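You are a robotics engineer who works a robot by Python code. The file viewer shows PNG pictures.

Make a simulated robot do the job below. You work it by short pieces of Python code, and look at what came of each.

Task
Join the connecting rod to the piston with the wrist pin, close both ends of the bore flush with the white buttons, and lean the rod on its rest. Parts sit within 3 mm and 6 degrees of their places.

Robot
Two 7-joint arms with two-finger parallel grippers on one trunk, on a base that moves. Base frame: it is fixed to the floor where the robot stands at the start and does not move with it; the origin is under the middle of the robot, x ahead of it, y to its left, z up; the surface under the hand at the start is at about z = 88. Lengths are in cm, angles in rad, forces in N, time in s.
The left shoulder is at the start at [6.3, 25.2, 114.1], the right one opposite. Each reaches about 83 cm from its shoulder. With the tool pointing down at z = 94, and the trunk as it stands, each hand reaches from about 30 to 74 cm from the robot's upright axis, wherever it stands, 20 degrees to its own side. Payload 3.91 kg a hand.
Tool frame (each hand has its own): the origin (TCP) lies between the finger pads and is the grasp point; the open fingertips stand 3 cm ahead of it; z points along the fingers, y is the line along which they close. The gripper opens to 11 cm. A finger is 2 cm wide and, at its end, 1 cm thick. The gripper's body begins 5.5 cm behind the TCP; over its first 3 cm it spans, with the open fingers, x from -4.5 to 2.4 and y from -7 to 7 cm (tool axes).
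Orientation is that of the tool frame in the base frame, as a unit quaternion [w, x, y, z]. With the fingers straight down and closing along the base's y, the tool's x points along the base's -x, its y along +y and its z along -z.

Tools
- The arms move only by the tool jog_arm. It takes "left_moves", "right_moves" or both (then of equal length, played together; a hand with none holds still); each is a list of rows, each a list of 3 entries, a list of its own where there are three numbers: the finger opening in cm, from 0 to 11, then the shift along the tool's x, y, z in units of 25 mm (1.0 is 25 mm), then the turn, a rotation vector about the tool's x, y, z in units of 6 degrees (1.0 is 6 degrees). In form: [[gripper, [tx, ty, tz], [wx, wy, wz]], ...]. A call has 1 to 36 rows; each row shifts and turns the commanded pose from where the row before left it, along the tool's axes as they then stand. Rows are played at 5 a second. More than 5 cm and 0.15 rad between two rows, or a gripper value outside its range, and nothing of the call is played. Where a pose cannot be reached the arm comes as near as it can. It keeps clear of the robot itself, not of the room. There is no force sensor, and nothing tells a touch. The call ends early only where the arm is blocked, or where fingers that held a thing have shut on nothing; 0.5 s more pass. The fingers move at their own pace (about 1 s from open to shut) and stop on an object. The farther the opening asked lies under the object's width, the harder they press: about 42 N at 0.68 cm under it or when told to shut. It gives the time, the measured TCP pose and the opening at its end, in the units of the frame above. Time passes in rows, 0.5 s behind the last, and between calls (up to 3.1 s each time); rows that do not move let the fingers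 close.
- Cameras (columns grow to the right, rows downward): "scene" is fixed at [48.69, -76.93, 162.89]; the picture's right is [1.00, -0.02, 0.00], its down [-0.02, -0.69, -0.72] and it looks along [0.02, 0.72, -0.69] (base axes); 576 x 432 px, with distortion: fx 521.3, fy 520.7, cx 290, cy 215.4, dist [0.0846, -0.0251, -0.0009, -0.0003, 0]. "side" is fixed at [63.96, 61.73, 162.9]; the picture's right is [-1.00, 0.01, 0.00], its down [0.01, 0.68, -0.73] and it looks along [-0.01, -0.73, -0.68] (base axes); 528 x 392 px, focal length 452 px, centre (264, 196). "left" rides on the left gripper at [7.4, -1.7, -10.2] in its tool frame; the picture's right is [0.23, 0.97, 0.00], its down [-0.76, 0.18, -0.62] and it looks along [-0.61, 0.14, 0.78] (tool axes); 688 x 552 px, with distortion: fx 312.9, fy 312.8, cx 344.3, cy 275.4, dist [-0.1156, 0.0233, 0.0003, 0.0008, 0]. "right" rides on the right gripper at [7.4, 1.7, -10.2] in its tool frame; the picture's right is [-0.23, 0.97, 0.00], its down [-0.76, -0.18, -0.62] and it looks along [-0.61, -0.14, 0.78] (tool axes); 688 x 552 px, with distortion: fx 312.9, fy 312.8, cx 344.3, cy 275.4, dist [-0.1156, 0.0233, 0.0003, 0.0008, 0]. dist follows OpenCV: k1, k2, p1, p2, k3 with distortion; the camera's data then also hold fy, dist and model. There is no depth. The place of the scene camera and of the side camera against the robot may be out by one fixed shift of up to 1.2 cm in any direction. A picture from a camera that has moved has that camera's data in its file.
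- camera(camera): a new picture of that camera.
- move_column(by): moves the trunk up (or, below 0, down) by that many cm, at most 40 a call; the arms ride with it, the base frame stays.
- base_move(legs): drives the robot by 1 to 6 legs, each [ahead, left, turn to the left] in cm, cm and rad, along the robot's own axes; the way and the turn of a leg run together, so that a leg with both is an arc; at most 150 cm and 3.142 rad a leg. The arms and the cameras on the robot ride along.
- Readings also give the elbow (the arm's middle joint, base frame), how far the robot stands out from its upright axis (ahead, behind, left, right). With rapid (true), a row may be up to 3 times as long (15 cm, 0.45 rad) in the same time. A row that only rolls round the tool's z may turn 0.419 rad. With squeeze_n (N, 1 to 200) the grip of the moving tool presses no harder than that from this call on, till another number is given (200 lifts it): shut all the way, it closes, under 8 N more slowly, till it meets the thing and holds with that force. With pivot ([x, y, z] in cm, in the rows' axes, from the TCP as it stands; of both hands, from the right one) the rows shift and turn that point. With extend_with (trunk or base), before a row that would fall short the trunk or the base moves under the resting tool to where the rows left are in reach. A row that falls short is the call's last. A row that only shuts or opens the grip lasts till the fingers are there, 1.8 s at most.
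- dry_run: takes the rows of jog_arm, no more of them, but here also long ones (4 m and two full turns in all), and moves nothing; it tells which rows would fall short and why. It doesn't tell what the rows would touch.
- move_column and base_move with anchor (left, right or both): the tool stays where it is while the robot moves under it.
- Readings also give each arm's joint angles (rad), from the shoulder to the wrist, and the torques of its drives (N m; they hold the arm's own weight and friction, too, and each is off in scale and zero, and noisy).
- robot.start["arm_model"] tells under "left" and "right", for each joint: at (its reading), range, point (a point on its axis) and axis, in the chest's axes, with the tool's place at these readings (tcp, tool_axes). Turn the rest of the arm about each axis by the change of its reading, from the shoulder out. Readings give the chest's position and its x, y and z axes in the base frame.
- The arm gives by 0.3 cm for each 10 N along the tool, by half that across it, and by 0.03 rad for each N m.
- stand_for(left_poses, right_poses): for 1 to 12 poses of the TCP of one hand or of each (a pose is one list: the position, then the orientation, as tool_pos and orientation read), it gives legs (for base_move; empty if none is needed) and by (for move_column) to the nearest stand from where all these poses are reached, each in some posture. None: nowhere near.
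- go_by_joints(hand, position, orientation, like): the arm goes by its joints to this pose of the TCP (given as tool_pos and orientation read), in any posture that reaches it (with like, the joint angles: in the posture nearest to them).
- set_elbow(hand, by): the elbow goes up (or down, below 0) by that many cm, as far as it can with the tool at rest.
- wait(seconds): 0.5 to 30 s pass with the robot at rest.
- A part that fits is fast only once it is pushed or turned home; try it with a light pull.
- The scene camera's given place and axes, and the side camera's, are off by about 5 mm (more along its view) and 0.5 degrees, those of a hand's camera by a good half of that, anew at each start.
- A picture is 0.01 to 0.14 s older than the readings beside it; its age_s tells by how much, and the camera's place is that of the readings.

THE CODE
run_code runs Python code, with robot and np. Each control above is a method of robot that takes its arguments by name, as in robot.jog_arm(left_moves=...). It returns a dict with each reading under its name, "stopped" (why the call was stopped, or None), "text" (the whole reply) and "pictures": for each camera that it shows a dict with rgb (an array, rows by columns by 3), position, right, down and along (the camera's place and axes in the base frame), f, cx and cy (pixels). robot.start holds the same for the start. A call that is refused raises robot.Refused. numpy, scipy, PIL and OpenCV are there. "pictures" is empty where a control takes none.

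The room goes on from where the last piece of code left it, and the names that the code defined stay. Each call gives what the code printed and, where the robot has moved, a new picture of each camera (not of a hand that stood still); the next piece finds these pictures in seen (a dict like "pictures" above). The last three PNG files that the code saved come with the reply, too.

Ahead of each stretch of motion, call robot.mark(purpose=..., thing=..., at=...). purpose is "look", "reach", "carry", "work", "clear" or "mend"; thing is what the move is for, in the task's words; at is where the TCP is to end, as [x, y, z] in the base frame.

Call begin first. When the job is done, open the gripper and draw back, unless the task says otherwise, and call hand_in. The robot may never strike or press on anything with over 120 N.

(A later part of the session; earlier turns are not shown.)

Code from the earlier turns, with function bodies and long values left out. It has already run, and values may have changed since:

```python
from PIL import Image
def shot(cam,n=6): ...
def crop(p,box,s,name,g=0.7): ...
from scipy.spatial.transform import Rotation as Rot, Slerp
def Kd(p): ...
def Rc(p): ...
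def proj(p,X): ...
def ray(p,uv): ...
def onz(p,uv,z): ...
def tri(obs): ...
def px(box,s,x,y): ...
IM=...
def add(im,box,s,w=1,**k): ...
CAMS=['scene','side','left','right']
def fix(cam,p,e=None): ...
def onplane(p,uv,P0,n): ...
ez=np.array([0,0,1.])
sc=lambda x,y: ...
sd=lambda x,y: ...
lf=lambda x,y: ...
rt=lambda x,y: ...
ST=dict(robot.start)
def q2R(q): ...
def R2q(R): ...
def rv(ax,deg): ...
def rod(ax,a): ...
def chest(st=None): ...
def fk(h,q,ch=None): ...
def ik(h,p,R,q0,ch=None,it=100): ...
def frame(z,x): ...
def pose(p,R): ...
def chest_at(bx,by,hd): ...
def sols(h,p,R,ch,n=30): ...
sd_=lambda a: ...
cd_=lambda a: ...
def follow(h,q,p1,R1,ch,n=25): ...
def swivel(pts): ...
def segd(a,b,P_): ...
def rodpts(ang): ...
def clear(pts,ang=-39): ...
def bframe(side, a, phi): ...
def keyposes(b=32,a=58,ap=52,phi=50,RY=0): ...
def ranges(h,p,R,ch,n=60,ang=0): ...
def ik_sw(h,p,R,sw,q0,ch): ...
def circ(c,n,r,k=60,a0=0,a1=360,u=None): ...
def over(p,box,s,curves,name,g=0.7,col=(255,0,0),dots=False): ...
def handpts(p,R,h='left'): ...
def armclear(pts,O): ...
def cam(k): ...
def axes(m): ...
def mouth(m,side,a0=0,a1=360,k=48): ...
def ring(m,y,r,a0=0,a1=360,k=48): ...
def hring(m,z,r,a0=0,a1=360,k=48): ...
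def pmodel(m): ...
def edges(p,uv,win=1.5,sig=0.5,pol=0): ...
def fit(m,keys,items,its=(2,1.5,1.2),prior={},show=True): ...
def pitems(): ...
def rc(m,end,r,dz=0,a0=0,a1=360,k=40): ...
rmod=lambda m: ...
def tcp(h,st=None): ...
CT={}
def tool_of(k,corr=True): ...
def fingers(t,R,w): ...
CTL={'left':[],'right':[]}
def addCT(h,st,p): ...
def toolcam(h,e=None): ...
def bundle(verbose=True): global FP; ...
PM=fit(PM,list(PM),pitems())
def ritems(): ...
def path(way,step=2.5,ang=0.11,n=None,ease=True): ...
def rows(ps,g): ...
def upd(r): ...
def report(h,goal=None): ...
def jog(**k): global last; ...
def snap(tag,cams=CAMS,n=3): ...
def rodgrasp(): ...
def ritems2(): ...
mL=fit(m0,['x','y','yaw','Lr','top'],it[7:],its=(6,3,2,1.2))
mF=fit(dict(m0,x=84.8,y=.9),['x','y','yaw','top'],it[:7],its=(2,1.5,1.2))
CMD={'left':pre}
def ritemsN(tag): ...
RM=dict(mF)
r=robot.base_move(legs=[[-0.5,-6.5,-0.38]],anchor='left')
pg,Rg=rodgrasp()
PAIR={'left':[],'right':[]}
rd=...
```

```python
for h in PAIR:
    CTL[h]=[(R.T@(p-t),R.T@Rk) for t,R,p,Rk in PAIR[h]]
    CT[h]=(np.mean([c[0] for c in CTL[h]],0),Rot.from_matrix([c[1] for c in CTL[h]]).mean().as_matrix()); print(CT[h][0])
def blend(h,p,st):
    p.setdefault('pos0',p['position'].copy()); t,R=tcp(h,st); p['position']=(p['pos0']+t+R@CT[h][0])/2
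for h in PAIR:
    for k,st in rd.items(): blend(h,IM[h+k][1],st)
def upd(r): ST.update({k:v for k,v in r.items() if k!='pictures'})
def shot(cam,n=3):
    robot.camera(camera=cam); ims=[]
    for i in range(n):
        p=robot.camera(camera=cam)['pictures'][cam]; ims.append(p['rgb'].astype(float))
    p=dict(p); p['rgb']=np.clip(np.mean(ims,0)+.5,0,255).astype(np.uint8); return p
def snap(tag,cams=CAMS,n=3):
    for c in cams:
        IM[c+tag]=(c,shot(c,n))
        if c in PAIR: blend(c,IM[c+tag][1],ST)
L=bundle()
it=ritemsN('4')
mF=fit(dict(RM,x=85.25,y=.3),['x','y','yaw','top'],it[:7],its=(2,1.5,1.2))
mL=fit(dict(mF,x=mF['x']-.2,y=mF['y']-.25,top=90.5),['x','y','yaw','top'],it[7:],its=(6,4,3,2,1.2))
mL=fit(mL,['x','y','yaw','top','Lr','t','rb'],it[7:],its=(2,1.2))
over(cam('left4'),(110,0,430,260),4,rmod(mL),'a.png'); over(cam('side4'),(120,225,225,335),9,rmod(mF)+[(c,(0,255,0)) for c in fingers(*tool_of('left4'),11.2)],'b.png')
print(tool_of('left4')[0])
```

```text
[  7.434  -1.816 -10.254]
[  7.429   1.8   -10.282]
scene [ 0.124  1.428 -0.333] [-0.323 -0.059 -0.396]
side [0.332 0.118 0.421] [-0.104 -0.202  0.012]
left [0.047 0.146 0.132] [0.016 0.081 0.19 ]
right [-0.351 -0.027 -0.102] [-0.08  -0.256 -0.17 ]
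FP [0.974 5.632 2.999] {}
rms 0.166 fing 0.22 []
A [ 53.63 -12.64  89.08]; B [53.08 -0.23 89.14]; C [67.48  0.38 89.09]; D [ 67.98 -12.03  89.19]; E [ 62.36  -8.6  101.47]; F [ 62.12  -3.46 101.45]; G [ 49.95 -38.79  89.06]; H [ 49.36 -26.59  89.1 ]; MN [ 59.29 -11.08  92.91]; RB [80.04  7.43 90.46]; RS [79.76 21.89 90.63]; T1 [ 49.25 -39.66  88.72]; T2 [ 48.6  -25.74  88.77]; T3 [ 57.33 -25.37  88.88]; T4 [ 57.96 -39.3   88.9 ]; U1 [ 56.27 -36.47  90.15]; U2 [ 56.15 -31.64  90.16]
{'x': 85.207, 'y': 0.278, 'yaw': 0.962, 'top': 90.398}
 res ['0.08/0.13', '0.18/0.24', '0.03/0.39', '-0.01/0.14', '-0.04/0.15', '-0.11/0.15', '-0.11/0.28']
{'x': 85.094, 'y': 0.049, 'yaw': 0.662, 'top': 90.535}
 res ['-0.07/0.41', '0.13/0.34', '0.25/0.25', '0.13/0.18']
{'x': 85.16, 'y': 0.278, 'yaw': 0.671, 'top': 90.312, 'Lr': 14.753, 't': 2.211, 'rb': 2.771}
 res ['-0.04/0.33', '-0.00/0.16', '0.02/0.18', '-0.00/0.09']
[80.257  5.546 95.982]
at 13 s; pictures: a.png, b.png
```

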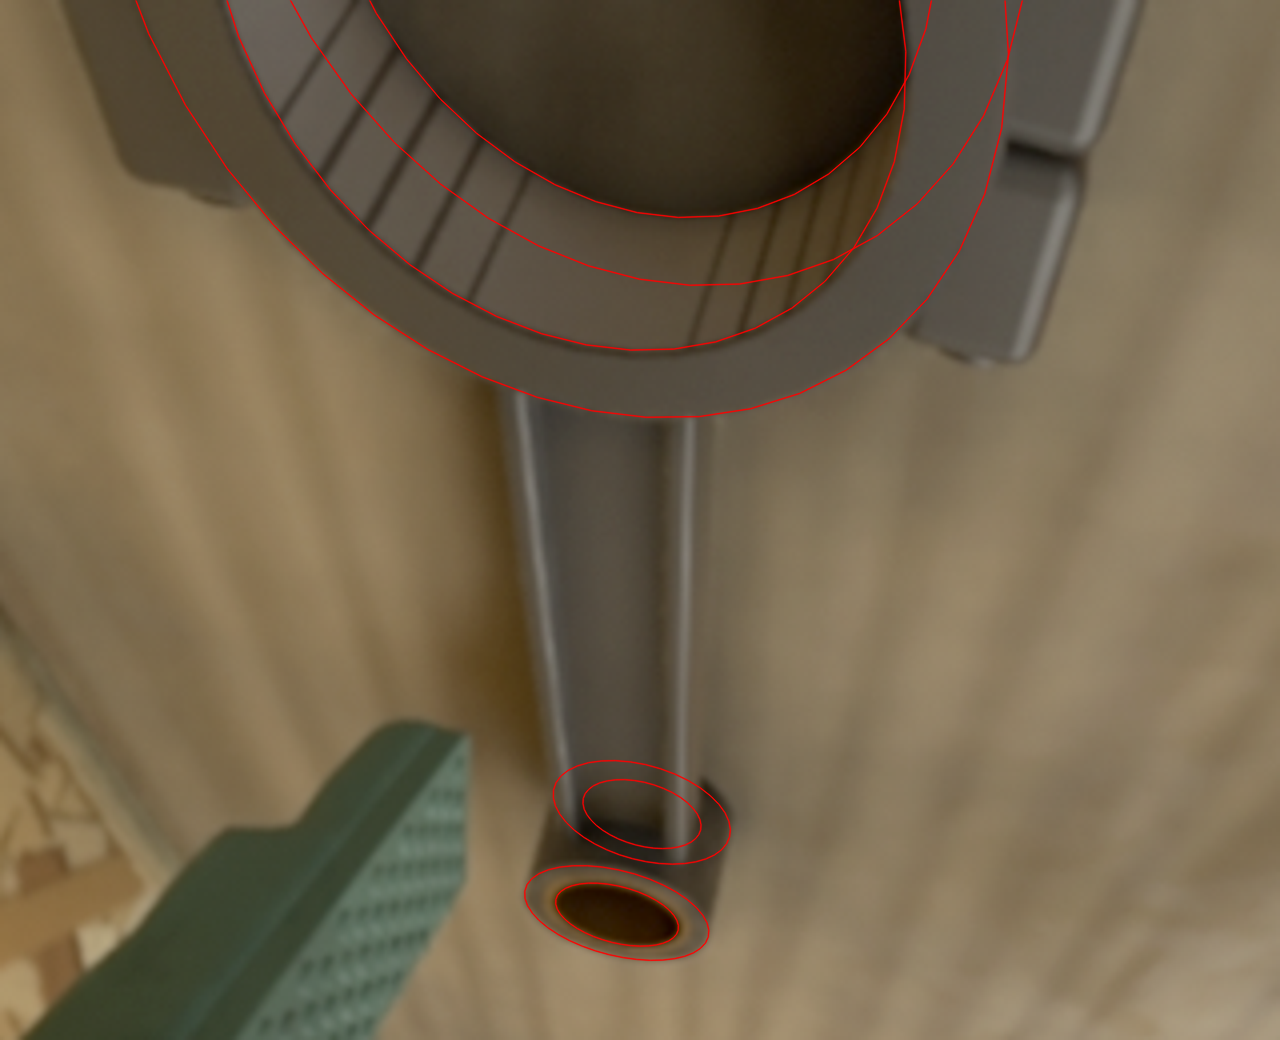

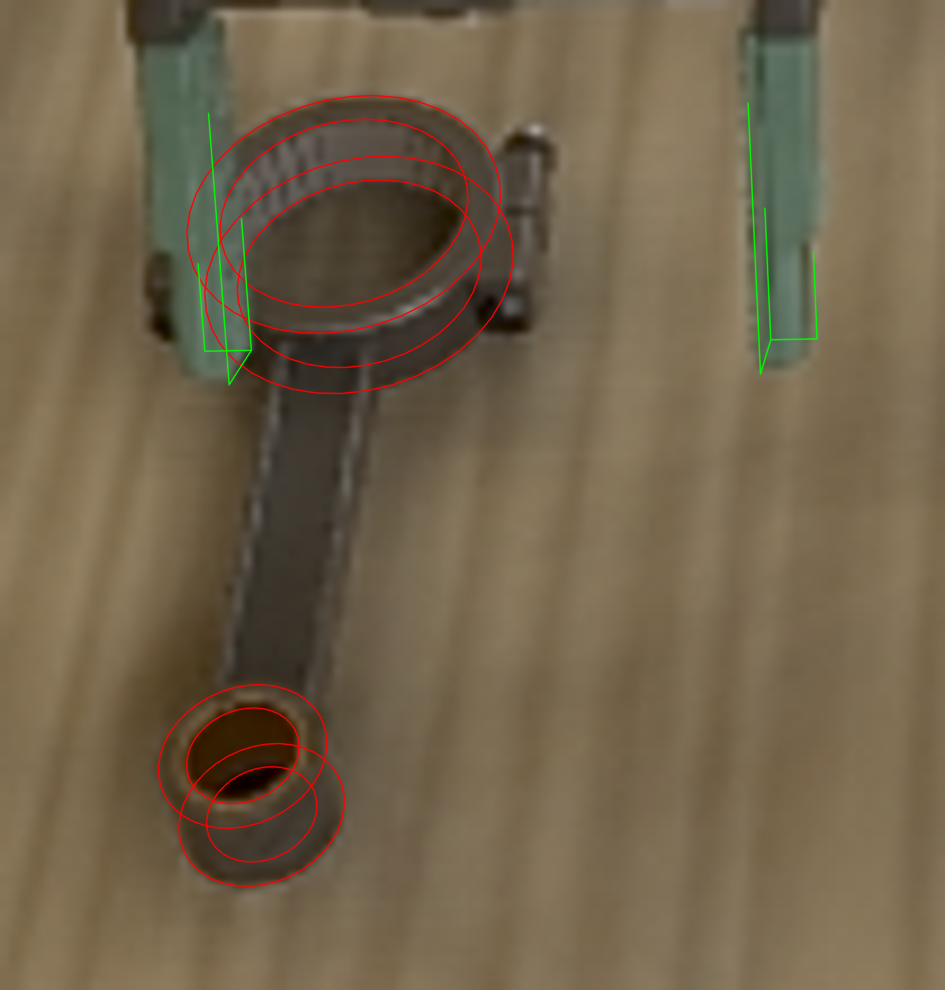

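```python
RM.update(x=85.15,y=0.25,yaw=0.8,top=90.42,t=2.2); pg,Rg=rodgrasp()
p0,R0=tool_of('left4')
ps=path([(p0,R0),(pg+[-.6,.6,4.0],Rg),(pg+[0,0,2.5],Rg),(pg,Rg)],step=1.6)
robot.mark(purpose='reach',thing='connecting rod',at=pg.tolist())
jog(left_moves=rows(ps,11)); CMD['left']=ps[-1]; report('left',CMD['left']); snap('5',['left','side','scene'])
over(cam('left5'),(140,120,560,380),3,rmod(RM),'a.png')
```

```text
t 15.3 stopped: None chest [18.63, -15.13, 115.09]
left [85.3  -0.91 91.5 ] w 11.03 q [2.187, 0.466, -2.175, 1.0, -1.51, 1.623, -0.71] tq [18.91, -0.94, 4.79, -1.98, -0.42, 0.23, 0.05] elbow [62.84, 8.14, 117.35]
   err [ 0.13 -0.01 -0.11] deg [ 0.26  0.06 -0.11]
at 15 s; pictures: scene, left, side, a.png
```

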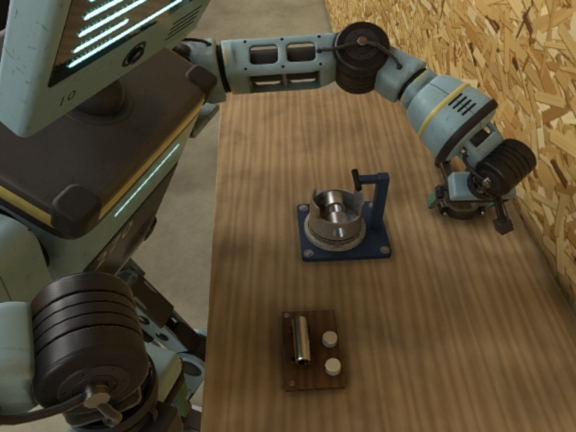

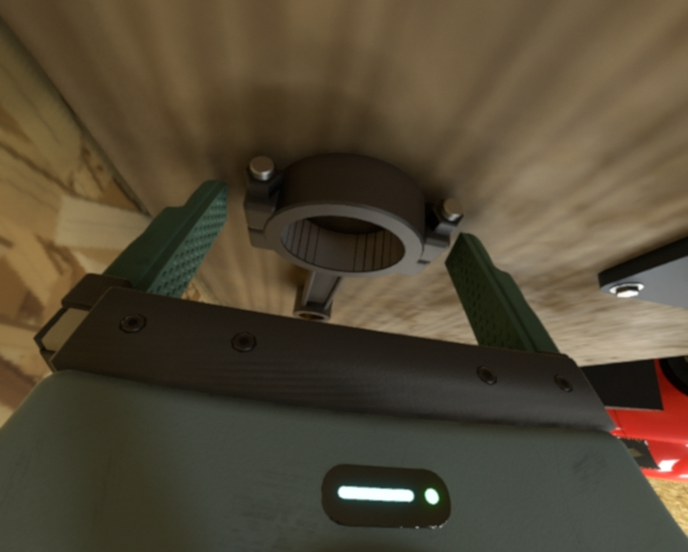

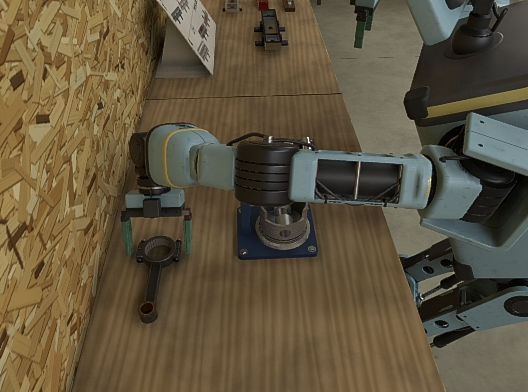

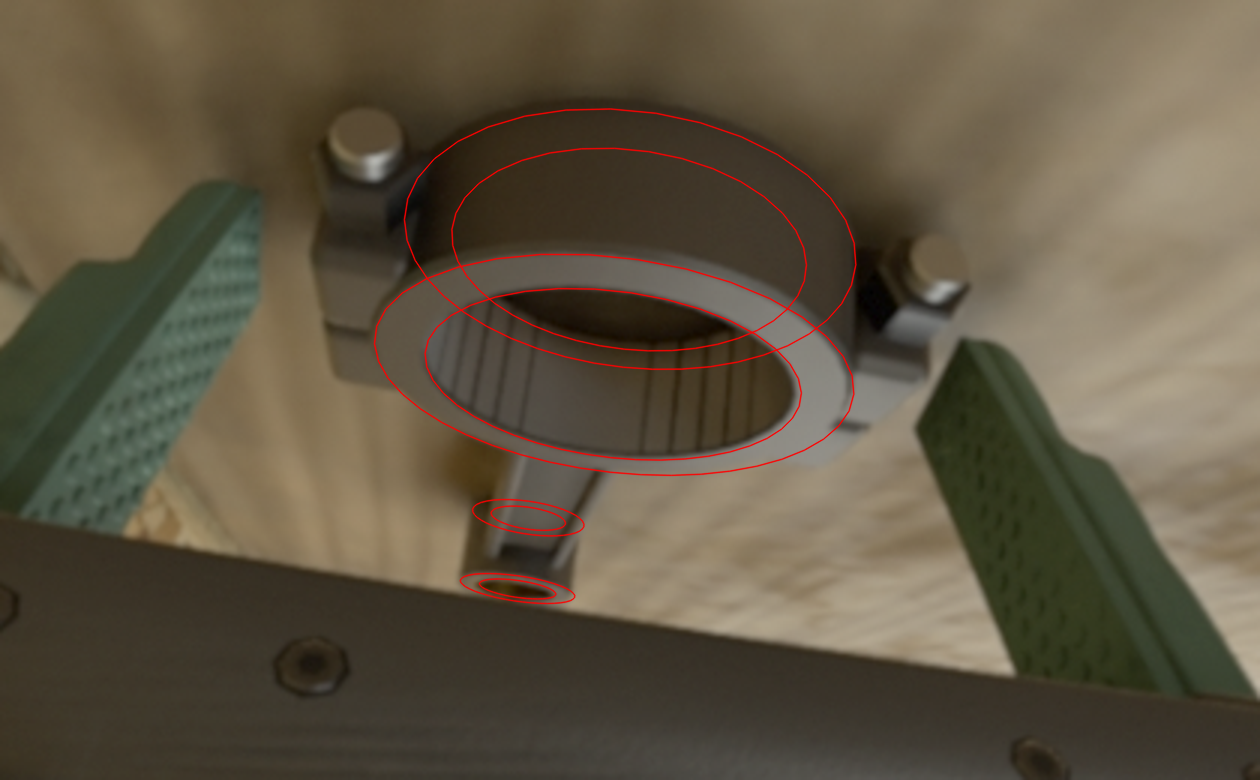

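```python
Z3=[0,0,0]
robot.mark(purpose='reach',thing='connecting rod',at=pg.tolist())
jog(left_moves=[[0,Z3,Z3]]); report('left',CMD['left']); snap('6',['left','side'])
over(cam('left6'),(140,120,560,380),3,rmod(RM),'a.png')
```

```text
t 16.3 stopped: None chest [18.62, -15.13, 115.09]
left [85.3  -0.91 91.5 ] w 8.78 q [2.185, 0.466, -2.175, 1.0, -1.51, 1.623, -0.71] tq [19.34, -0.12, 4.79, -1.72, -0.5, 0.32, 0.04] elbow [62.84, 8.14, 117.35]
   err [ 0.13 -0.01 -0.11] deg [ 0.25  0.22 -0.07]
at 16 s; pictures: scene, left, side, a.png
```

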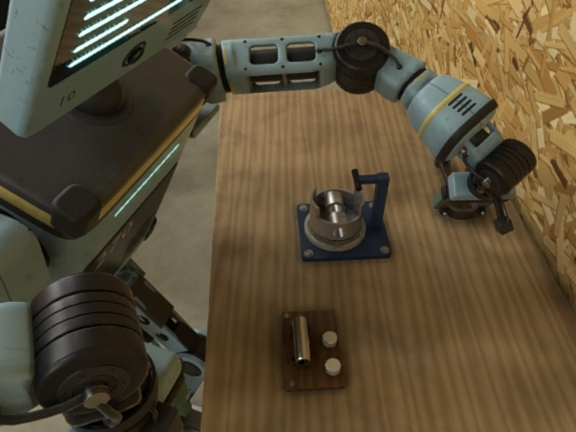

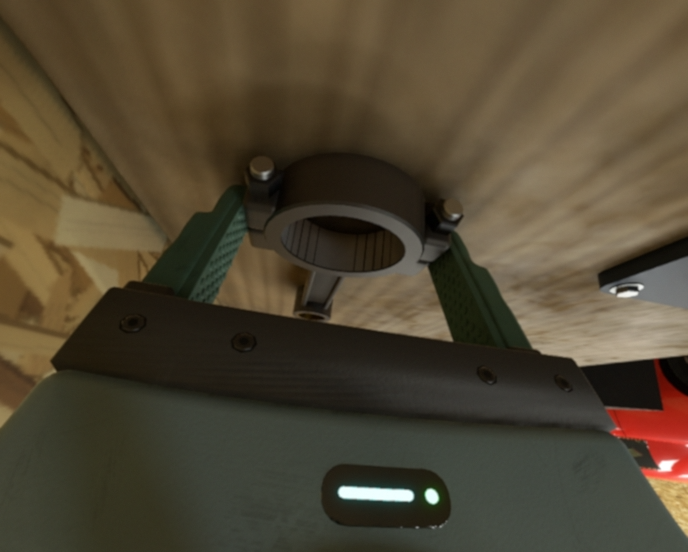

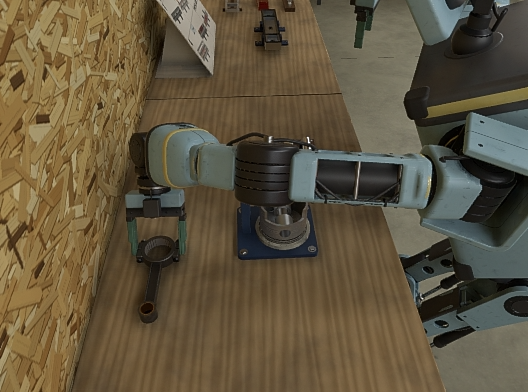

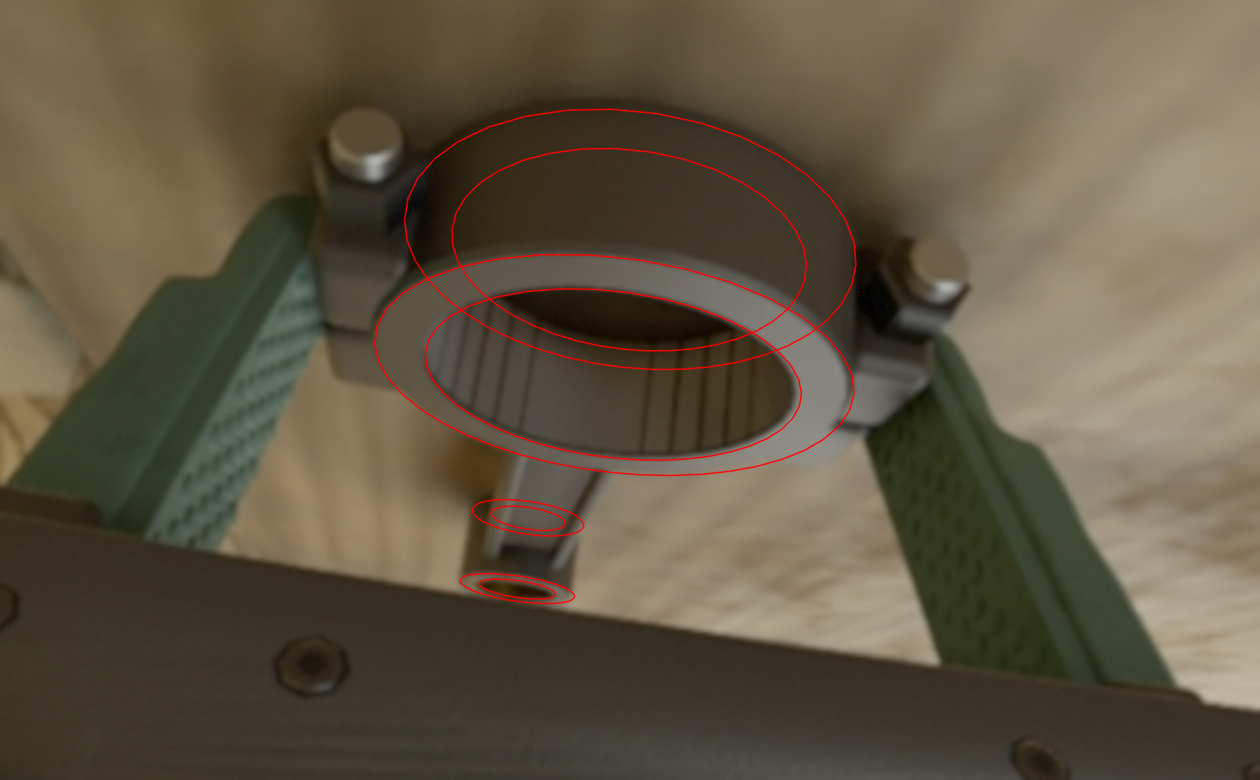

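```python
robot.mark(purpose='carry',thing='connecting rod',at=[59,-4,108.7])
ps=path([CMD['left'],(CMD['left'][0]+[-0.5,0.5,5],CMD['left'][1])],step=1.5)
jog(left_moves=rows(ps,0)); CMD['left']=ps[-1]; report('left',CMD['left']); snap('7',['left','side'])
Image.fromarray(np.vstack([over(cam('left'+k),(230,140,480,330),3,[],None) for k in '67'])).save('a.png')
```

```text
t 17.8 stopped: None chest [18.67, -15.12, 115.09]
left [84.79 -0.49 96.56] w 8.78 q [2.283, 0.511, -2.154, 1.073, -1.497, 1.696, -0.716] tq [21.01, -1.79, 5.84, -2.48, -1.12, 1.07, 0.01] elbow [62.23, 9.69, 120.16]
   err [ 0.12 -0.09 -0.05] deg [-0.41  0.21 -0.07]
at 18 s; pictures: scene, left, side, a.png
```

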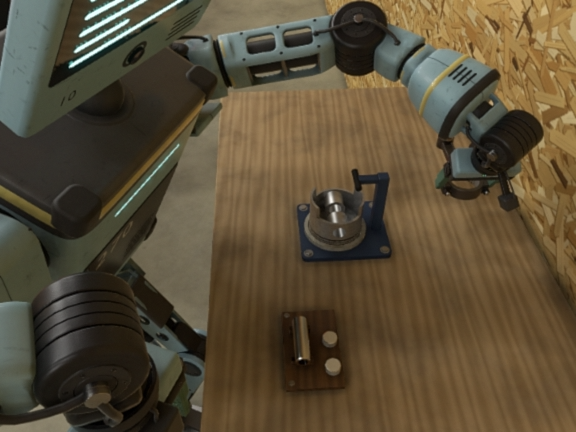

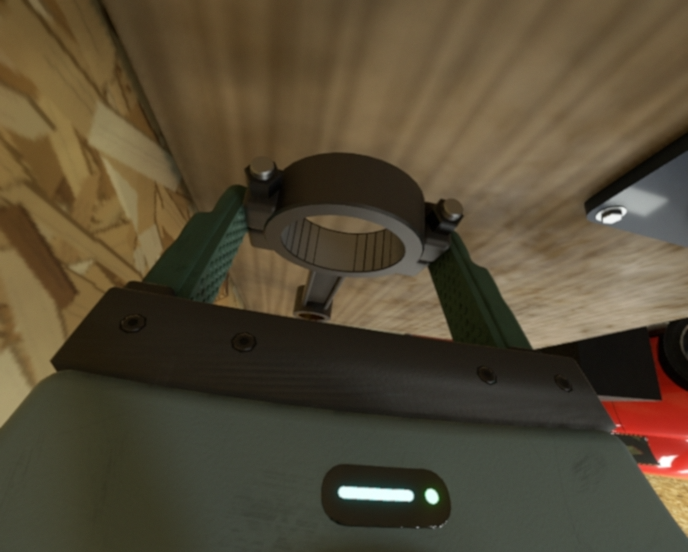

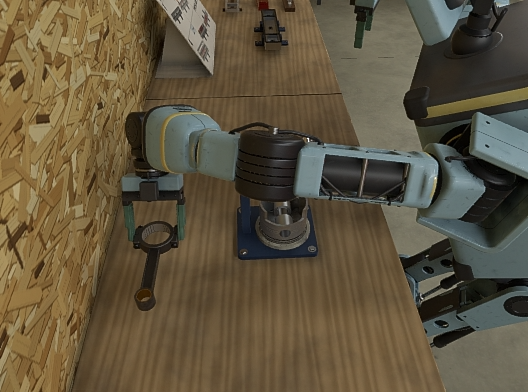

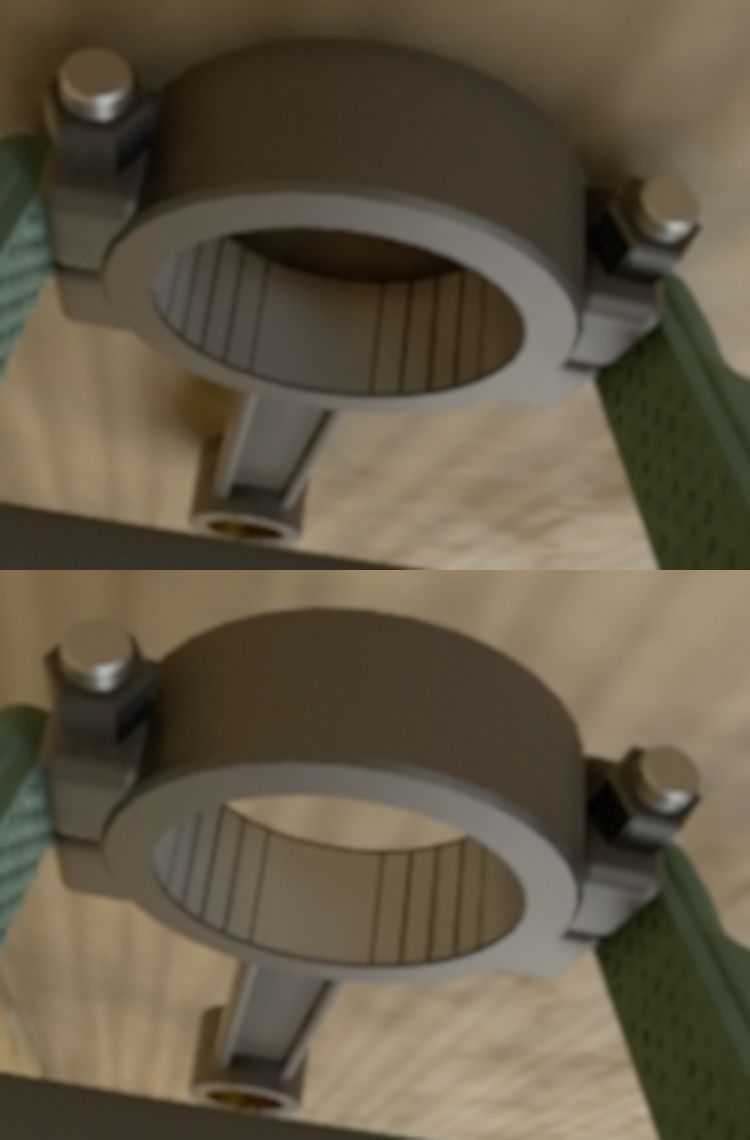

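```python
PM=fit(PM,list(PM),pitems()); PC,ex,ey=axes(PM)
Zr=rv(ez,RM['yaw']); Rrod=Zr@np.c_[[1,0,0],[0,0,1],[0,-1,0]]; prod=np.array([RM['x'],RM['y'],RM['top']-1.1])+Zr@[0,14.5,0]
t6,R6=tool_of('left6'); GR=(R6.T@(prod-t6),R6.T@Rrod); print(GR[0])
RP=np.c_[ex,ey,ez]
def tool_for(G,p,R):
    Rt=R@G[1].T; return p-Rt@G[0],Rt
def obj(G,pose_): return pose_[0]+pose_[1]@G[0],pose_[1]@G[1]
hover=tool_for(GR,PC+7*ey+8.5*ez,RP)
Rm=Slerp([0,1],Rot.from_matrix([CMD['left'][1],hover[1]]))
ps=path([CMD['left'],(np.array([76,2,110.]),Rm(.5).as_matrix()),hover]); print(len(ps),hover[0])
print(np.array([obj(GR,w)[0] for w in ps[::2]]).round(1))
print(robot.dry_run(left_moves=rows(ps,0))['text'])
q=np.array(ST['left_joint angles'])
for w in ps[1:]: q,e=ik('left',*w,q)
print(q,e,fk('left',q)[2])
```

```text
{'x': 59.007, 'y': -6.183, 'z': 93.1, 'yaw': 2.467, 'R': 5.129, 'rb': 1.195, 'g': 1.253, 'ro': 1.93, 'top': 97.526, 'low': 95.233, 'wall': 0.537}
 res ['0.07/0.28', '0.02/0.14', '-0.11/0.11', '-0.01/0.10', '0.03/0.13', '-0.02/0.26', '0.05/0.16', '0.01/0.32', '-0.11/0.15', '-0.05/0.19', '0.05/0.20', '0.09/0.42', '0.03/0.21', '-0.07/0.11', '0.20/0.15', '-0.08/0.27']
[-12.258   0.043  10.041]
19 [ 58.659   3.025 117.29 ]
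[[ 84.4  15.3  94.3]
 [ 83.7  15.4  94.8]
 [ 81.8  15.   95.8]
 [ 79.5  14.   96.5]
 [ 76.9  12.3  97.1]
 [ 73.9  10.2  97.7]
 [ 70.2   7.8  98.6]
 [ 66.    5.1  99.7]
 [ 61.2   2.3 100.9]
 [ 58.7   0.8 101.6]]
every row is in reach
[ 2.702  1.746 -1.695  2.243 -0.769  1.172 -0.555] 6.801062439479268e-07 [[ 27.055   1.133 114.198]
 [ 29.64    7.639 114.196]
 [ 32.004  17.28  113.105]
 [ 40.046  39.325 112.098]
 [ 47.246  34.253 117.394]
 [ 58.006  19.248 127.163]
 [ 58.194  14.557 124.305]]
at 18 s; pictures: scene, side
```

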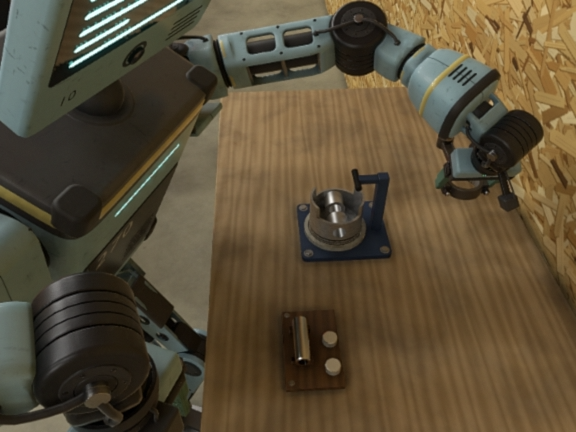

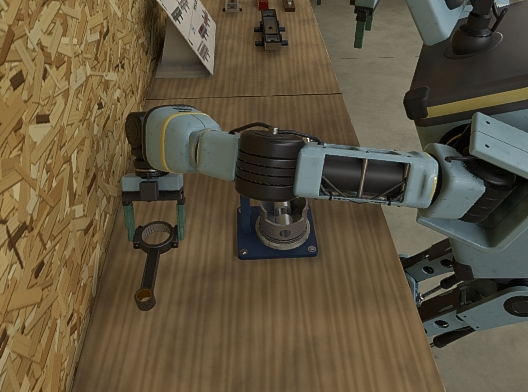

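```python
robot.mark(purpose='carry',thing='connecting rod',at=hover[0].tolist())
jog(left_moves=rows(ps,0)); CMD['left']=ps[-1]; report('left',CMD['left'])
if last['stopped'] is None:
    r=robot.base_move(legs=[[-17.8,23.8,0.35]],anchor='left'); upd(r); print(r['text']); report('left',CMD['left'])
snap('8')
```

```text
t 22.1 stopped: None chest [18.67, -15.18, 115.14]
left [ 58.77   3.   117.19] w 8.78 q [2.625, 1.738, -1.625, 2.236, -0.757, 1.171, -0.569] tq [5.61, -5.52, 7.01, -1.31, 1.14, -1.96, 0.02] elbow [40.0, 39.0, 112.56]
   err [ 0.11 -0.02 -0.1 ] deg [ 0.39  0.15 -0.24]
clock: 28.8
left_tool_pos: [58.76, 3.13, 117.05]
left_orientation: [0.339, 0.629, -0.603, 0.355]
left_gripper_width: 8.78
left_joint angles: [2.3, 0.3, -1.597, 1.321, -0.763, 0.798, -0.681]
left_joint torques: [20.36, 1.33, 9.79, -1.46, 1.18, -1.74, -0.01]
left_elbow: [40.53, 44.26, 122.87]
right_tool_pos: [36.91, -21.08, 112.37]
right_orientation: [0.001, 0.013, 1.0, -0.001]
right_gripper_width: 11.0
right_joint angles: [0.311, 2.138, 0.473, 2.173, 2.19, -1.473, 0.75]
right_joint torques: [11.05, 9.59, 7.11, -5.82, 0.07, -0.06, 0.04]
right_elbow: [12.26, -39.84, 132.61]
trunk travel left (down, up): [-40.4, 11.0]
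robot x, y, heading: [1.81, 13.21, -0.025]
stands out: [63.0, 28.9, 38.9, 60.6]
chest position: [6.38, 13.23, 114.86]
chest axes: [[0.8954, -0.0235, -0.4447], [0.0263, 0.9997, 0.0002], [0.4445, -0.0118, 0.8957]]
left [ 58.76   3.13 117.05] w 8.78 q [2.3, 0.3, -1.597, 1.321, -0.763, 0.798, -0.681] tq [20.36, 1.33, 9.79, -1.46, 1.18, -1.74, -0.01] elbow [40.53, 44.26, 122.87]
   err [ 0.1   0.11 -0.24] deg [-0.07 -0.1   0.17]
at 29 s; pictures: scene, right, left, side
```

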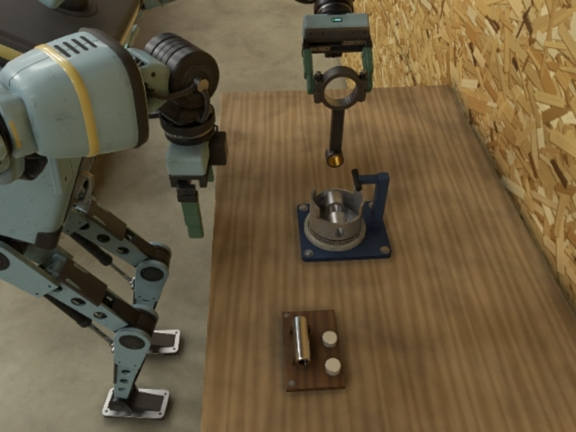

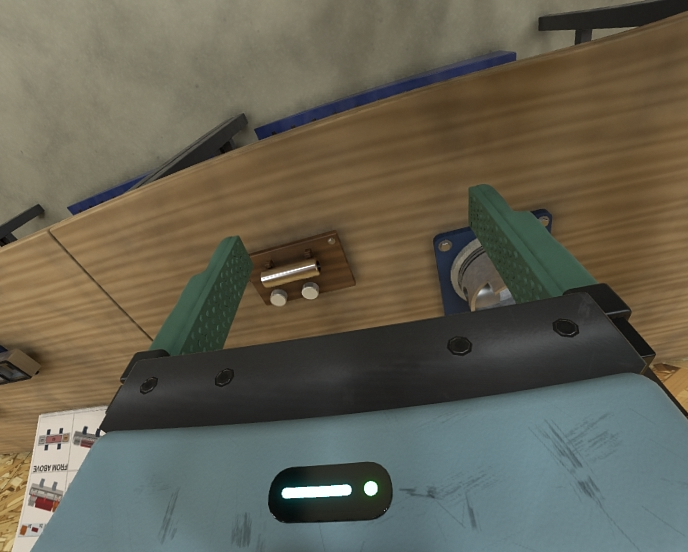

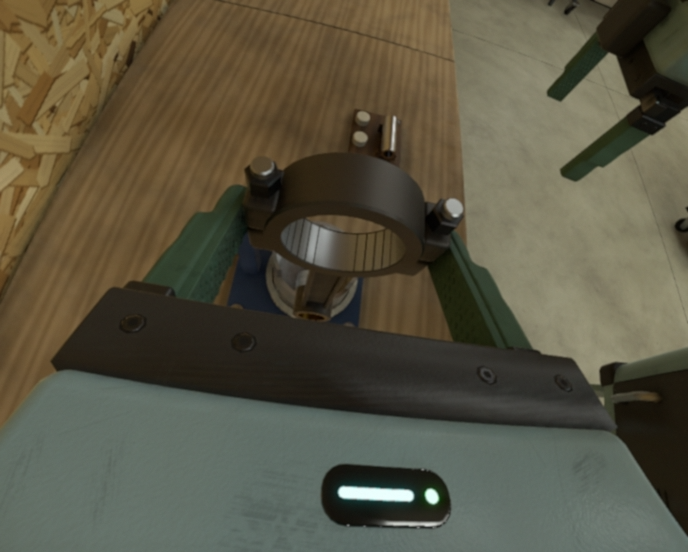

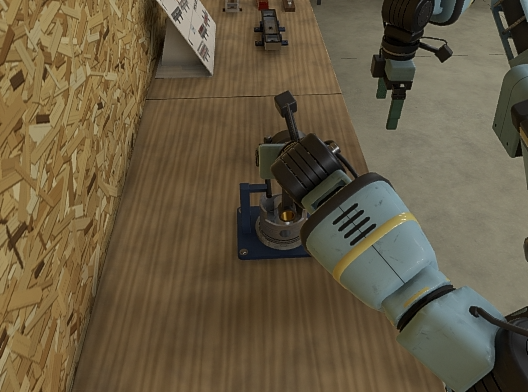

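```python
def sil(p,c,a,r,t0,t1,side,k=20):
    v=p['position']-c; v=v-a*(v@a); d=np.linalg.norm(v); v/=d; w=np.cross(a,v); al=np.arccos(r/d)
    o=r*(np.cos(al)*v+side*np.sin(al)*w); return c+o+np.linspace(t0,t1,k)[:,None]*a
def nax(m):
    a=np.radians(m['yaw']); b=np.radians(m.get('pit',0)); return np.array([m['x'],m['y'],m['z']]),np.array([-np.sin(a)*np.cos(b),np.cos(a)*np.cos(b),np.sin(b)])
def nsil(p,m,side,f0=-.9,f1=.9): c,a=nax(m); return sil(p,c,a,m['r'],f0*m['h'],f1*m['h'],side)
def nend(m,e,r,a0=0,a1=360):
    c,a=nax(m); return circ(c+e*m['h']*a,-a,r,30,a0,a1,u=np.array([1.,0,0]))
def nmod(p,m): return [nsil(p,m,1,-1,1),nsil(p,m,-1,-1,1)]+[nend(m,e,m[r]) for e in [-1,1] for r in ['r','ri']]
NM=dict(x=51.55,y=-32.55,z=90.95,yaw=2.5,r=1.13,ri=.7,h=3.8)
def nitems():
    it=[]
    for k in ['right1','right0','left0']:
        p=cam(k); it+=[(p,lambda m,p=p:nsil(p,m,1)),(p,lambda m,p=p:nsil(p,m,-1))]
    it+=[(cam('right1'),lambda m:nend(m,1,m['r'],30,170)),(cam('right1'),lambda m:nend(m,-1,m['r'],30,170)),(cam('right0'),lambda m:nend(m,1,m['r'],50,200)),(cam('right0'),lambda m:nend(m,-1,m['r'],50,200)),(cam('left0'),lambda m:nend(m,1,m['ri'])),(cam('scene0'),lambda m:nend(m,-1,m['ri']))]
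    return it
NM=fit(NM,list(NM),nitems())
def bc(m,dz,r=None,a0=0,a1=360): return circ([m['x'],m['y'],m['z']+dz],ez,r or m['r'],30,a0,a1)
BM={}
def bitems():
    return [(cam(k),lambda m,a=a:bc(m,0,None,a-80,a+80)) for k,a in [('right1',15),('right0',0),('left0',-60),('scene0',80),('side0',-95)]]+[(cam(k),lambda m,a=a:bc(m,-m['h'],None,a+110,a+250)) for k,a in [('right1',15),('right0',0),('left0',-60),('scene0',80),('side0',-95)]]
for u in ['U1','U2']:
    BM[u]=fit(dict(x=L[u][0],y=L[u][1],z=L[u][2],r=1.17,h=1.25),list('xyzrh'),bitems())
bmod=lambda m:[bc(m,0),bc(m,-m['h'])]
over(cam('right1'),(370,75,490,190),9,nmod(cam('right1'),NM)+bmod(BM['U1'])+bmod(BM['U2']),'a.png')
over(cam('right8'),(240,225,360,315),9,nmod(cam('right8'),NM)+bmod(BM['U1'])+bmod(BM['U2']),'b.png')
crop(IM['right4'][1],(550,60,688,210),8,'c.png')
```

```text
{'x': 51.542, 'y': -32.602, 'z': 91.013, 'yaw': 2.564, 'r': 1.134, 'ri': 0.746, 'h': 3.749}
 res ['0.28/0.30', '0.31/0.13', '-0.08/0.27', '-0.33/0.37', '-0.43/0.37', '-0.09/0.22', '0.07/0.29', '0.08/0.76', '-0.13/0.39', '-0.26/0.45', '0.09/0.41', '0.12/0.42']
{'x': 56.321, 'y': -36.478, 'z': 90.151, 'r': 1.175, 'h': 1.048}
 res ['0.05/0.18', '0.08/0.07', '-0.15/0.16', '-0.05/0.07', '0.10/0.08', '-0.01/0.23', '0.13/0.09', '-0.02/0.10', '-0.05/0.11', '-0.08/0.10']
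{'x': 56.194, 'y': -31.611, 'z': 90.19, 'r': 1.161, 'h': 1.12}
 res ['0.08/0.29', '-0.01/0.07', '-0.13/0.10', '0.09/0.12', '0.05/0.16', '-0.01/0.26', '0.22/0.13', '-0.08/0.10', '-0.01/0.12', '-0.08/0.17']
at 29 s; pictures: a.png, b.png, c.png
```

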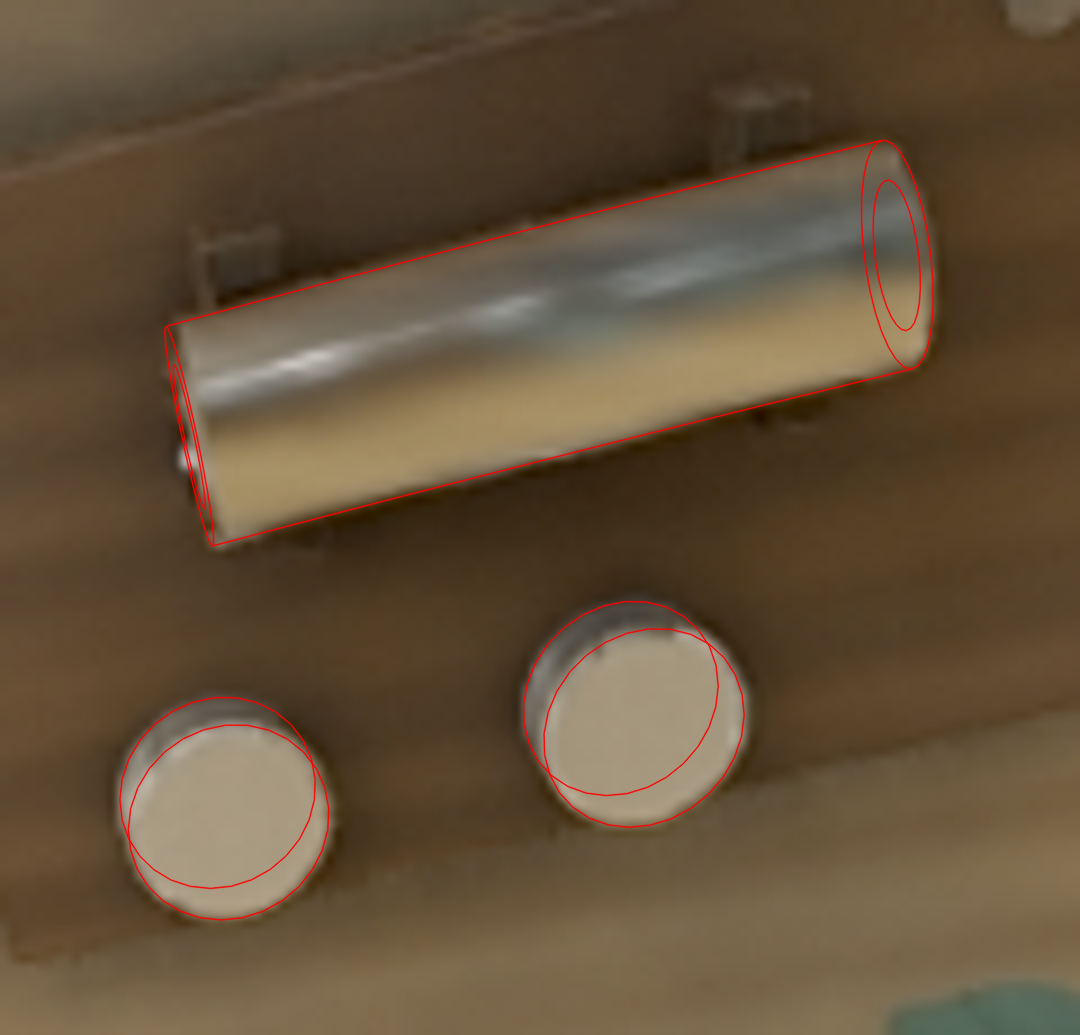

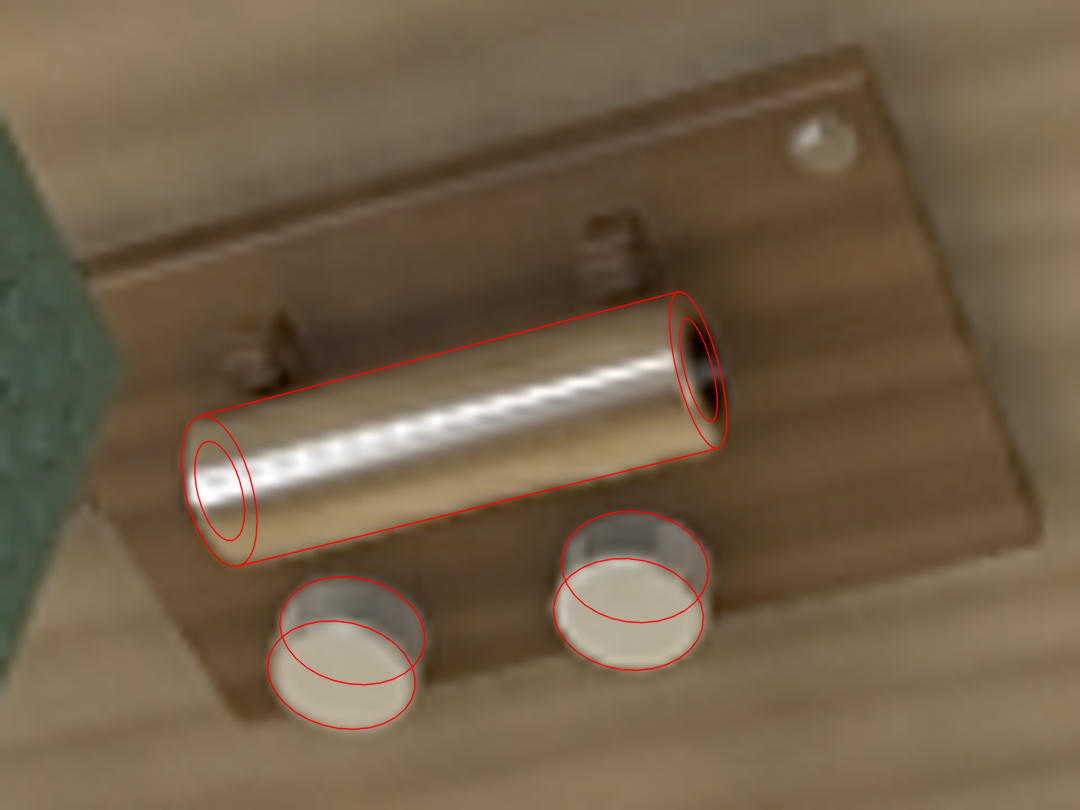

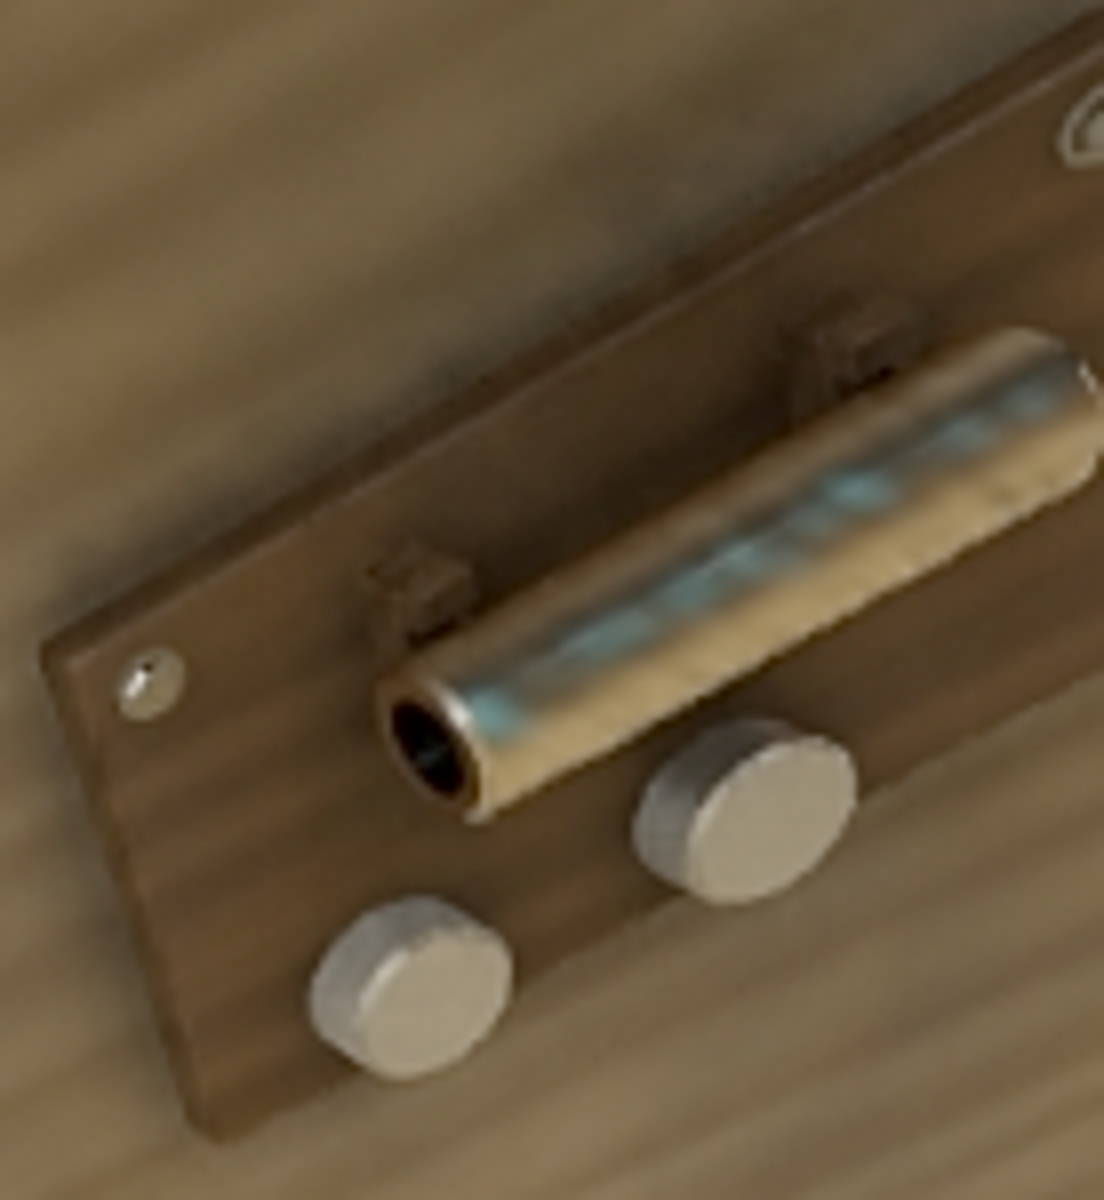

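```python
AP=55; AB=58
def pingrasp():
    c,a=nax(NM); R=frame(a*cd_(AP)-ez*sd_(AP),-a)
    corner=c-(NM['h']-1.0)*a-0.75*ez      # lower finger corner (tool x=+1,z=3)
    return corner-R@[1,0,3],R
def bgrasp(m,yawd=0,a=None,depth=0.68,off=0.35):
    a=a or AB; d=rv(ez,yawd)@np.array([1.,0,0]); R=frame(d*sd_(a)-ez*cd_(a),ez)
    corner=np.array([m['x'],m['y'],m['z']-depth])+off*d   # lower corner (tool x=-1,z=3)
    return corner-R@[-1,0,3],R
pp=pingrasp(); c,a=nax(NM); GN=(pp[1].T@(c+NM['h']*a-pp[0]),pp[1].T@frame(ez,np.cross(a,ez)))
def up(w,z): return (w[0]+[0,0,z],w[1])
def bpose(side,phi,out):
    R=bframe(side,AB,phi); return (PC+side*(PM['R']+out)*ey-R@[-1,0,3],R)
hold=tool_for(GR,PC,RP)
def seq(phi=56):
    b1=bgrasp(BM['U1']); b2=bgrasp(BM['U2']); f=bpose(1,phi,2.5)
    return [up(pp,4),pp,up(pp,3),tool_for(GN,PC-7*ey,RP),tool_for(GN,PC,RP),tool_for(GN,PC-3*ey+3*ez,RP),up(b1,5),b1,up(b1,5),bpose(-1,25,2.5),bpose(-1,25,0),bpose(-1,25,2.5),up(b2,5),b2,up(b2,8),
       (np.array([48,-10,103.]),Slerp([0,1],Rot.from_matrix([b2[1],f[1]]))(.5).as_matrix()),(f[0]+[-5,0,5],f[1]),f,bpose(1,phi,0)]
def split(ws,n=2):
    o=[ws[0]]
    for a,b in zip(ws[:-1],ws[1:]): o+=[b]
    return o
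sq=[tcp('right')]+seq(); lq=[tcp('left'),up(hold,8.5),hold]+[hold]*(len(sq)-3)
print(robot.dry_run(right_moves=rows(sq,4),left_moves=rows(lq,0))['text'])
q=np.array([1.05,1.3,-0.89,1.2,2.4,-1.34,-1.78])
for sw in [-60,-70,-80,-90]:
    print(sw,ik_sw('right',*up(pp,4),sw,q,chest())[:2])
```

```text
right hand would fall short: row 17, 18, 19 (row 17: joint 1, 2, 6 at its end (1 is at the shoulder); short by 9.1 cm and 0.524 rad; another posture of the arm reaches the last pose; with extend_with the robot looks for a place from which the rows are in reach)
-60 (array([-0.571,  2.073,  0.622,  1.16 ,  2.613, -1.416, -1.883]), np.float64(0.24946993188884203))
-70 (array([ 2.431,  1.136, -2.246,  1.16 ,  2.459, -1.473, -1.8  ]), np.float64(0.3199847299459475))
-80 (array([ 2.23 ,  1.181, -1.913,  1.16 ,  2.31 , -1.541, -1.728]), np.float64(0.4663346820269756))
-90 (array([ 1.987,  1.195, -1.539,  1.16 ,  2.167, -1.619, -1.667]), np.float64(0.3884956084523288))
at 29 s; pictures: scene, side
```

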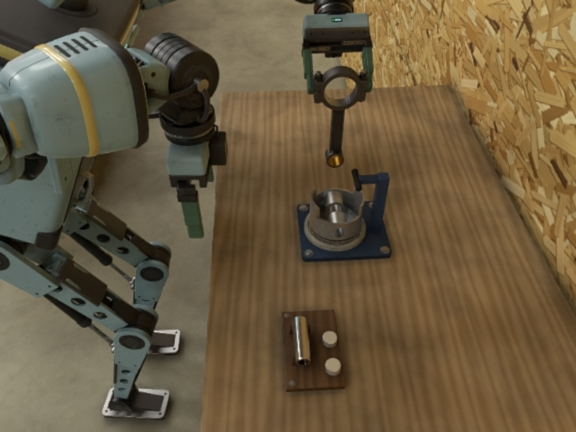

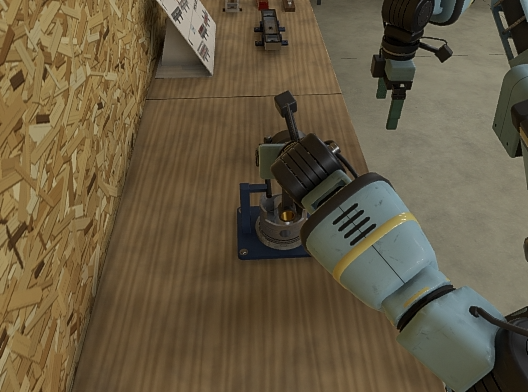

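```python
prep=(pp[0]+[0,-1,7],pp[1])
q1,m,_=ik_sw('right',*prep,-82,np.array([2.23,1.18,-1.91,1.16,2.31,-1.54,-1.73]),chest()); print(q1,m)
q0=np.array(ST['right_joint angles'])
for s in np.linspace(0,1,9):
    t,R,pts,_=fk('right',q0+s*(q1-q0)); print(t.round(1),handpts(t,R,'right')[:,2].min().round(1),pts[3].round(0),pts[5].round(0))
print(handpts(*pp,'right')[:26,2].min())
```

```text
[ 2.291  1.173 -1.914  1.116  2.309 -1.616 -1.72 ] 0.39139976904720375
[ 36.9 -20.9 112.1] 109.1 [ 12. -39. 132.] [ 37. -21. 131.]
[ 37.6 -27.4 112.7] 108.8 [  8. -42. 129.] [ 37. -30. 131.]
[ 37.9 -32.8 111.2] 106.6 [  6. -44. 125.] [ 36. -39. 129.]
[ 38.7 -36.2 108.2] 103.2 [  6. -45. 120.] [ 36. -45. 125.]
[ 40.4 -37.7 104.6] 99.5 [  8. -45. 116.] [ 38. -49. 120.]
[ 42.9 -37.6 101.3] 96.6 [ 11. -45. 114.] [ 41. -50. 116.]
[ 46.  -36.7  99.2] 95.2 [ 15. -45. 113.] [ 45. -50. 113.]
[ 49.  -36.3  98.7] 95.5 [ 19. -44. 114.] [ 49. -49. 113.]
[ 51.7 -37.2 100.3] 97.8 [ 22. -42. 117.] [ 52. -48. 116.]
96.42278117263606
at 29 s; pictures: none, as the robot has not moved
```

```python
robot.mark(purpose='reach',thing='wrist pin',at=pp[0].tolist())
r=robot.go_by_joints(hand='right',position=prep[0].tolist(),orientation=[float(v) for v in R2q(prep[1])],like=q1.tolist()); upd(r); print(r['stopped'],r['clock'])
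CMD['right']=prep; report('right',prep); report('left',CMD['left'])
snap('9')
for phi in [50,56]:
    sq=[tcp('right')]+seq(phi); lq=[tcp('left'),up(hold,8.5),hold]+[hold]*(len(sq)-3)
    print(phi,robot.dry_run(right_moves=rows(sq,4),left_moves=rows(lq,0))['text'])
```

```text
None 33.7
right [ 51.68 -37.34 100.25] w 11.00 q [2.162, 1.178, -1.737, 1.107, 2.244, -1.646, -1.696] tq [19.97, -1.91, 8.51, -0.18, 0.38, -0.02, 0.13] elbow [21.9, -42.09, 116.17]
   err [-0.03 -0.09 -0.04] deg [ 0.25  0.23 -0.03]
left [ 58.72   3.16 117.06] w 8.78 q [2.292, 0.3, -1.599, 1.321, -0.763, 0.794, -0.684] tq [21.04, 1.13, 9.62, -1.49, 1.14, -1.79, 0.1] elbow [40.31, 44.27, 122.95]
   err [ 0.06  0.14 -0.23] deg [-0.12  0.    0.02]
50 every row is in reach
56 every row is in reach
at 34 s; pictures: scene, right, side
```

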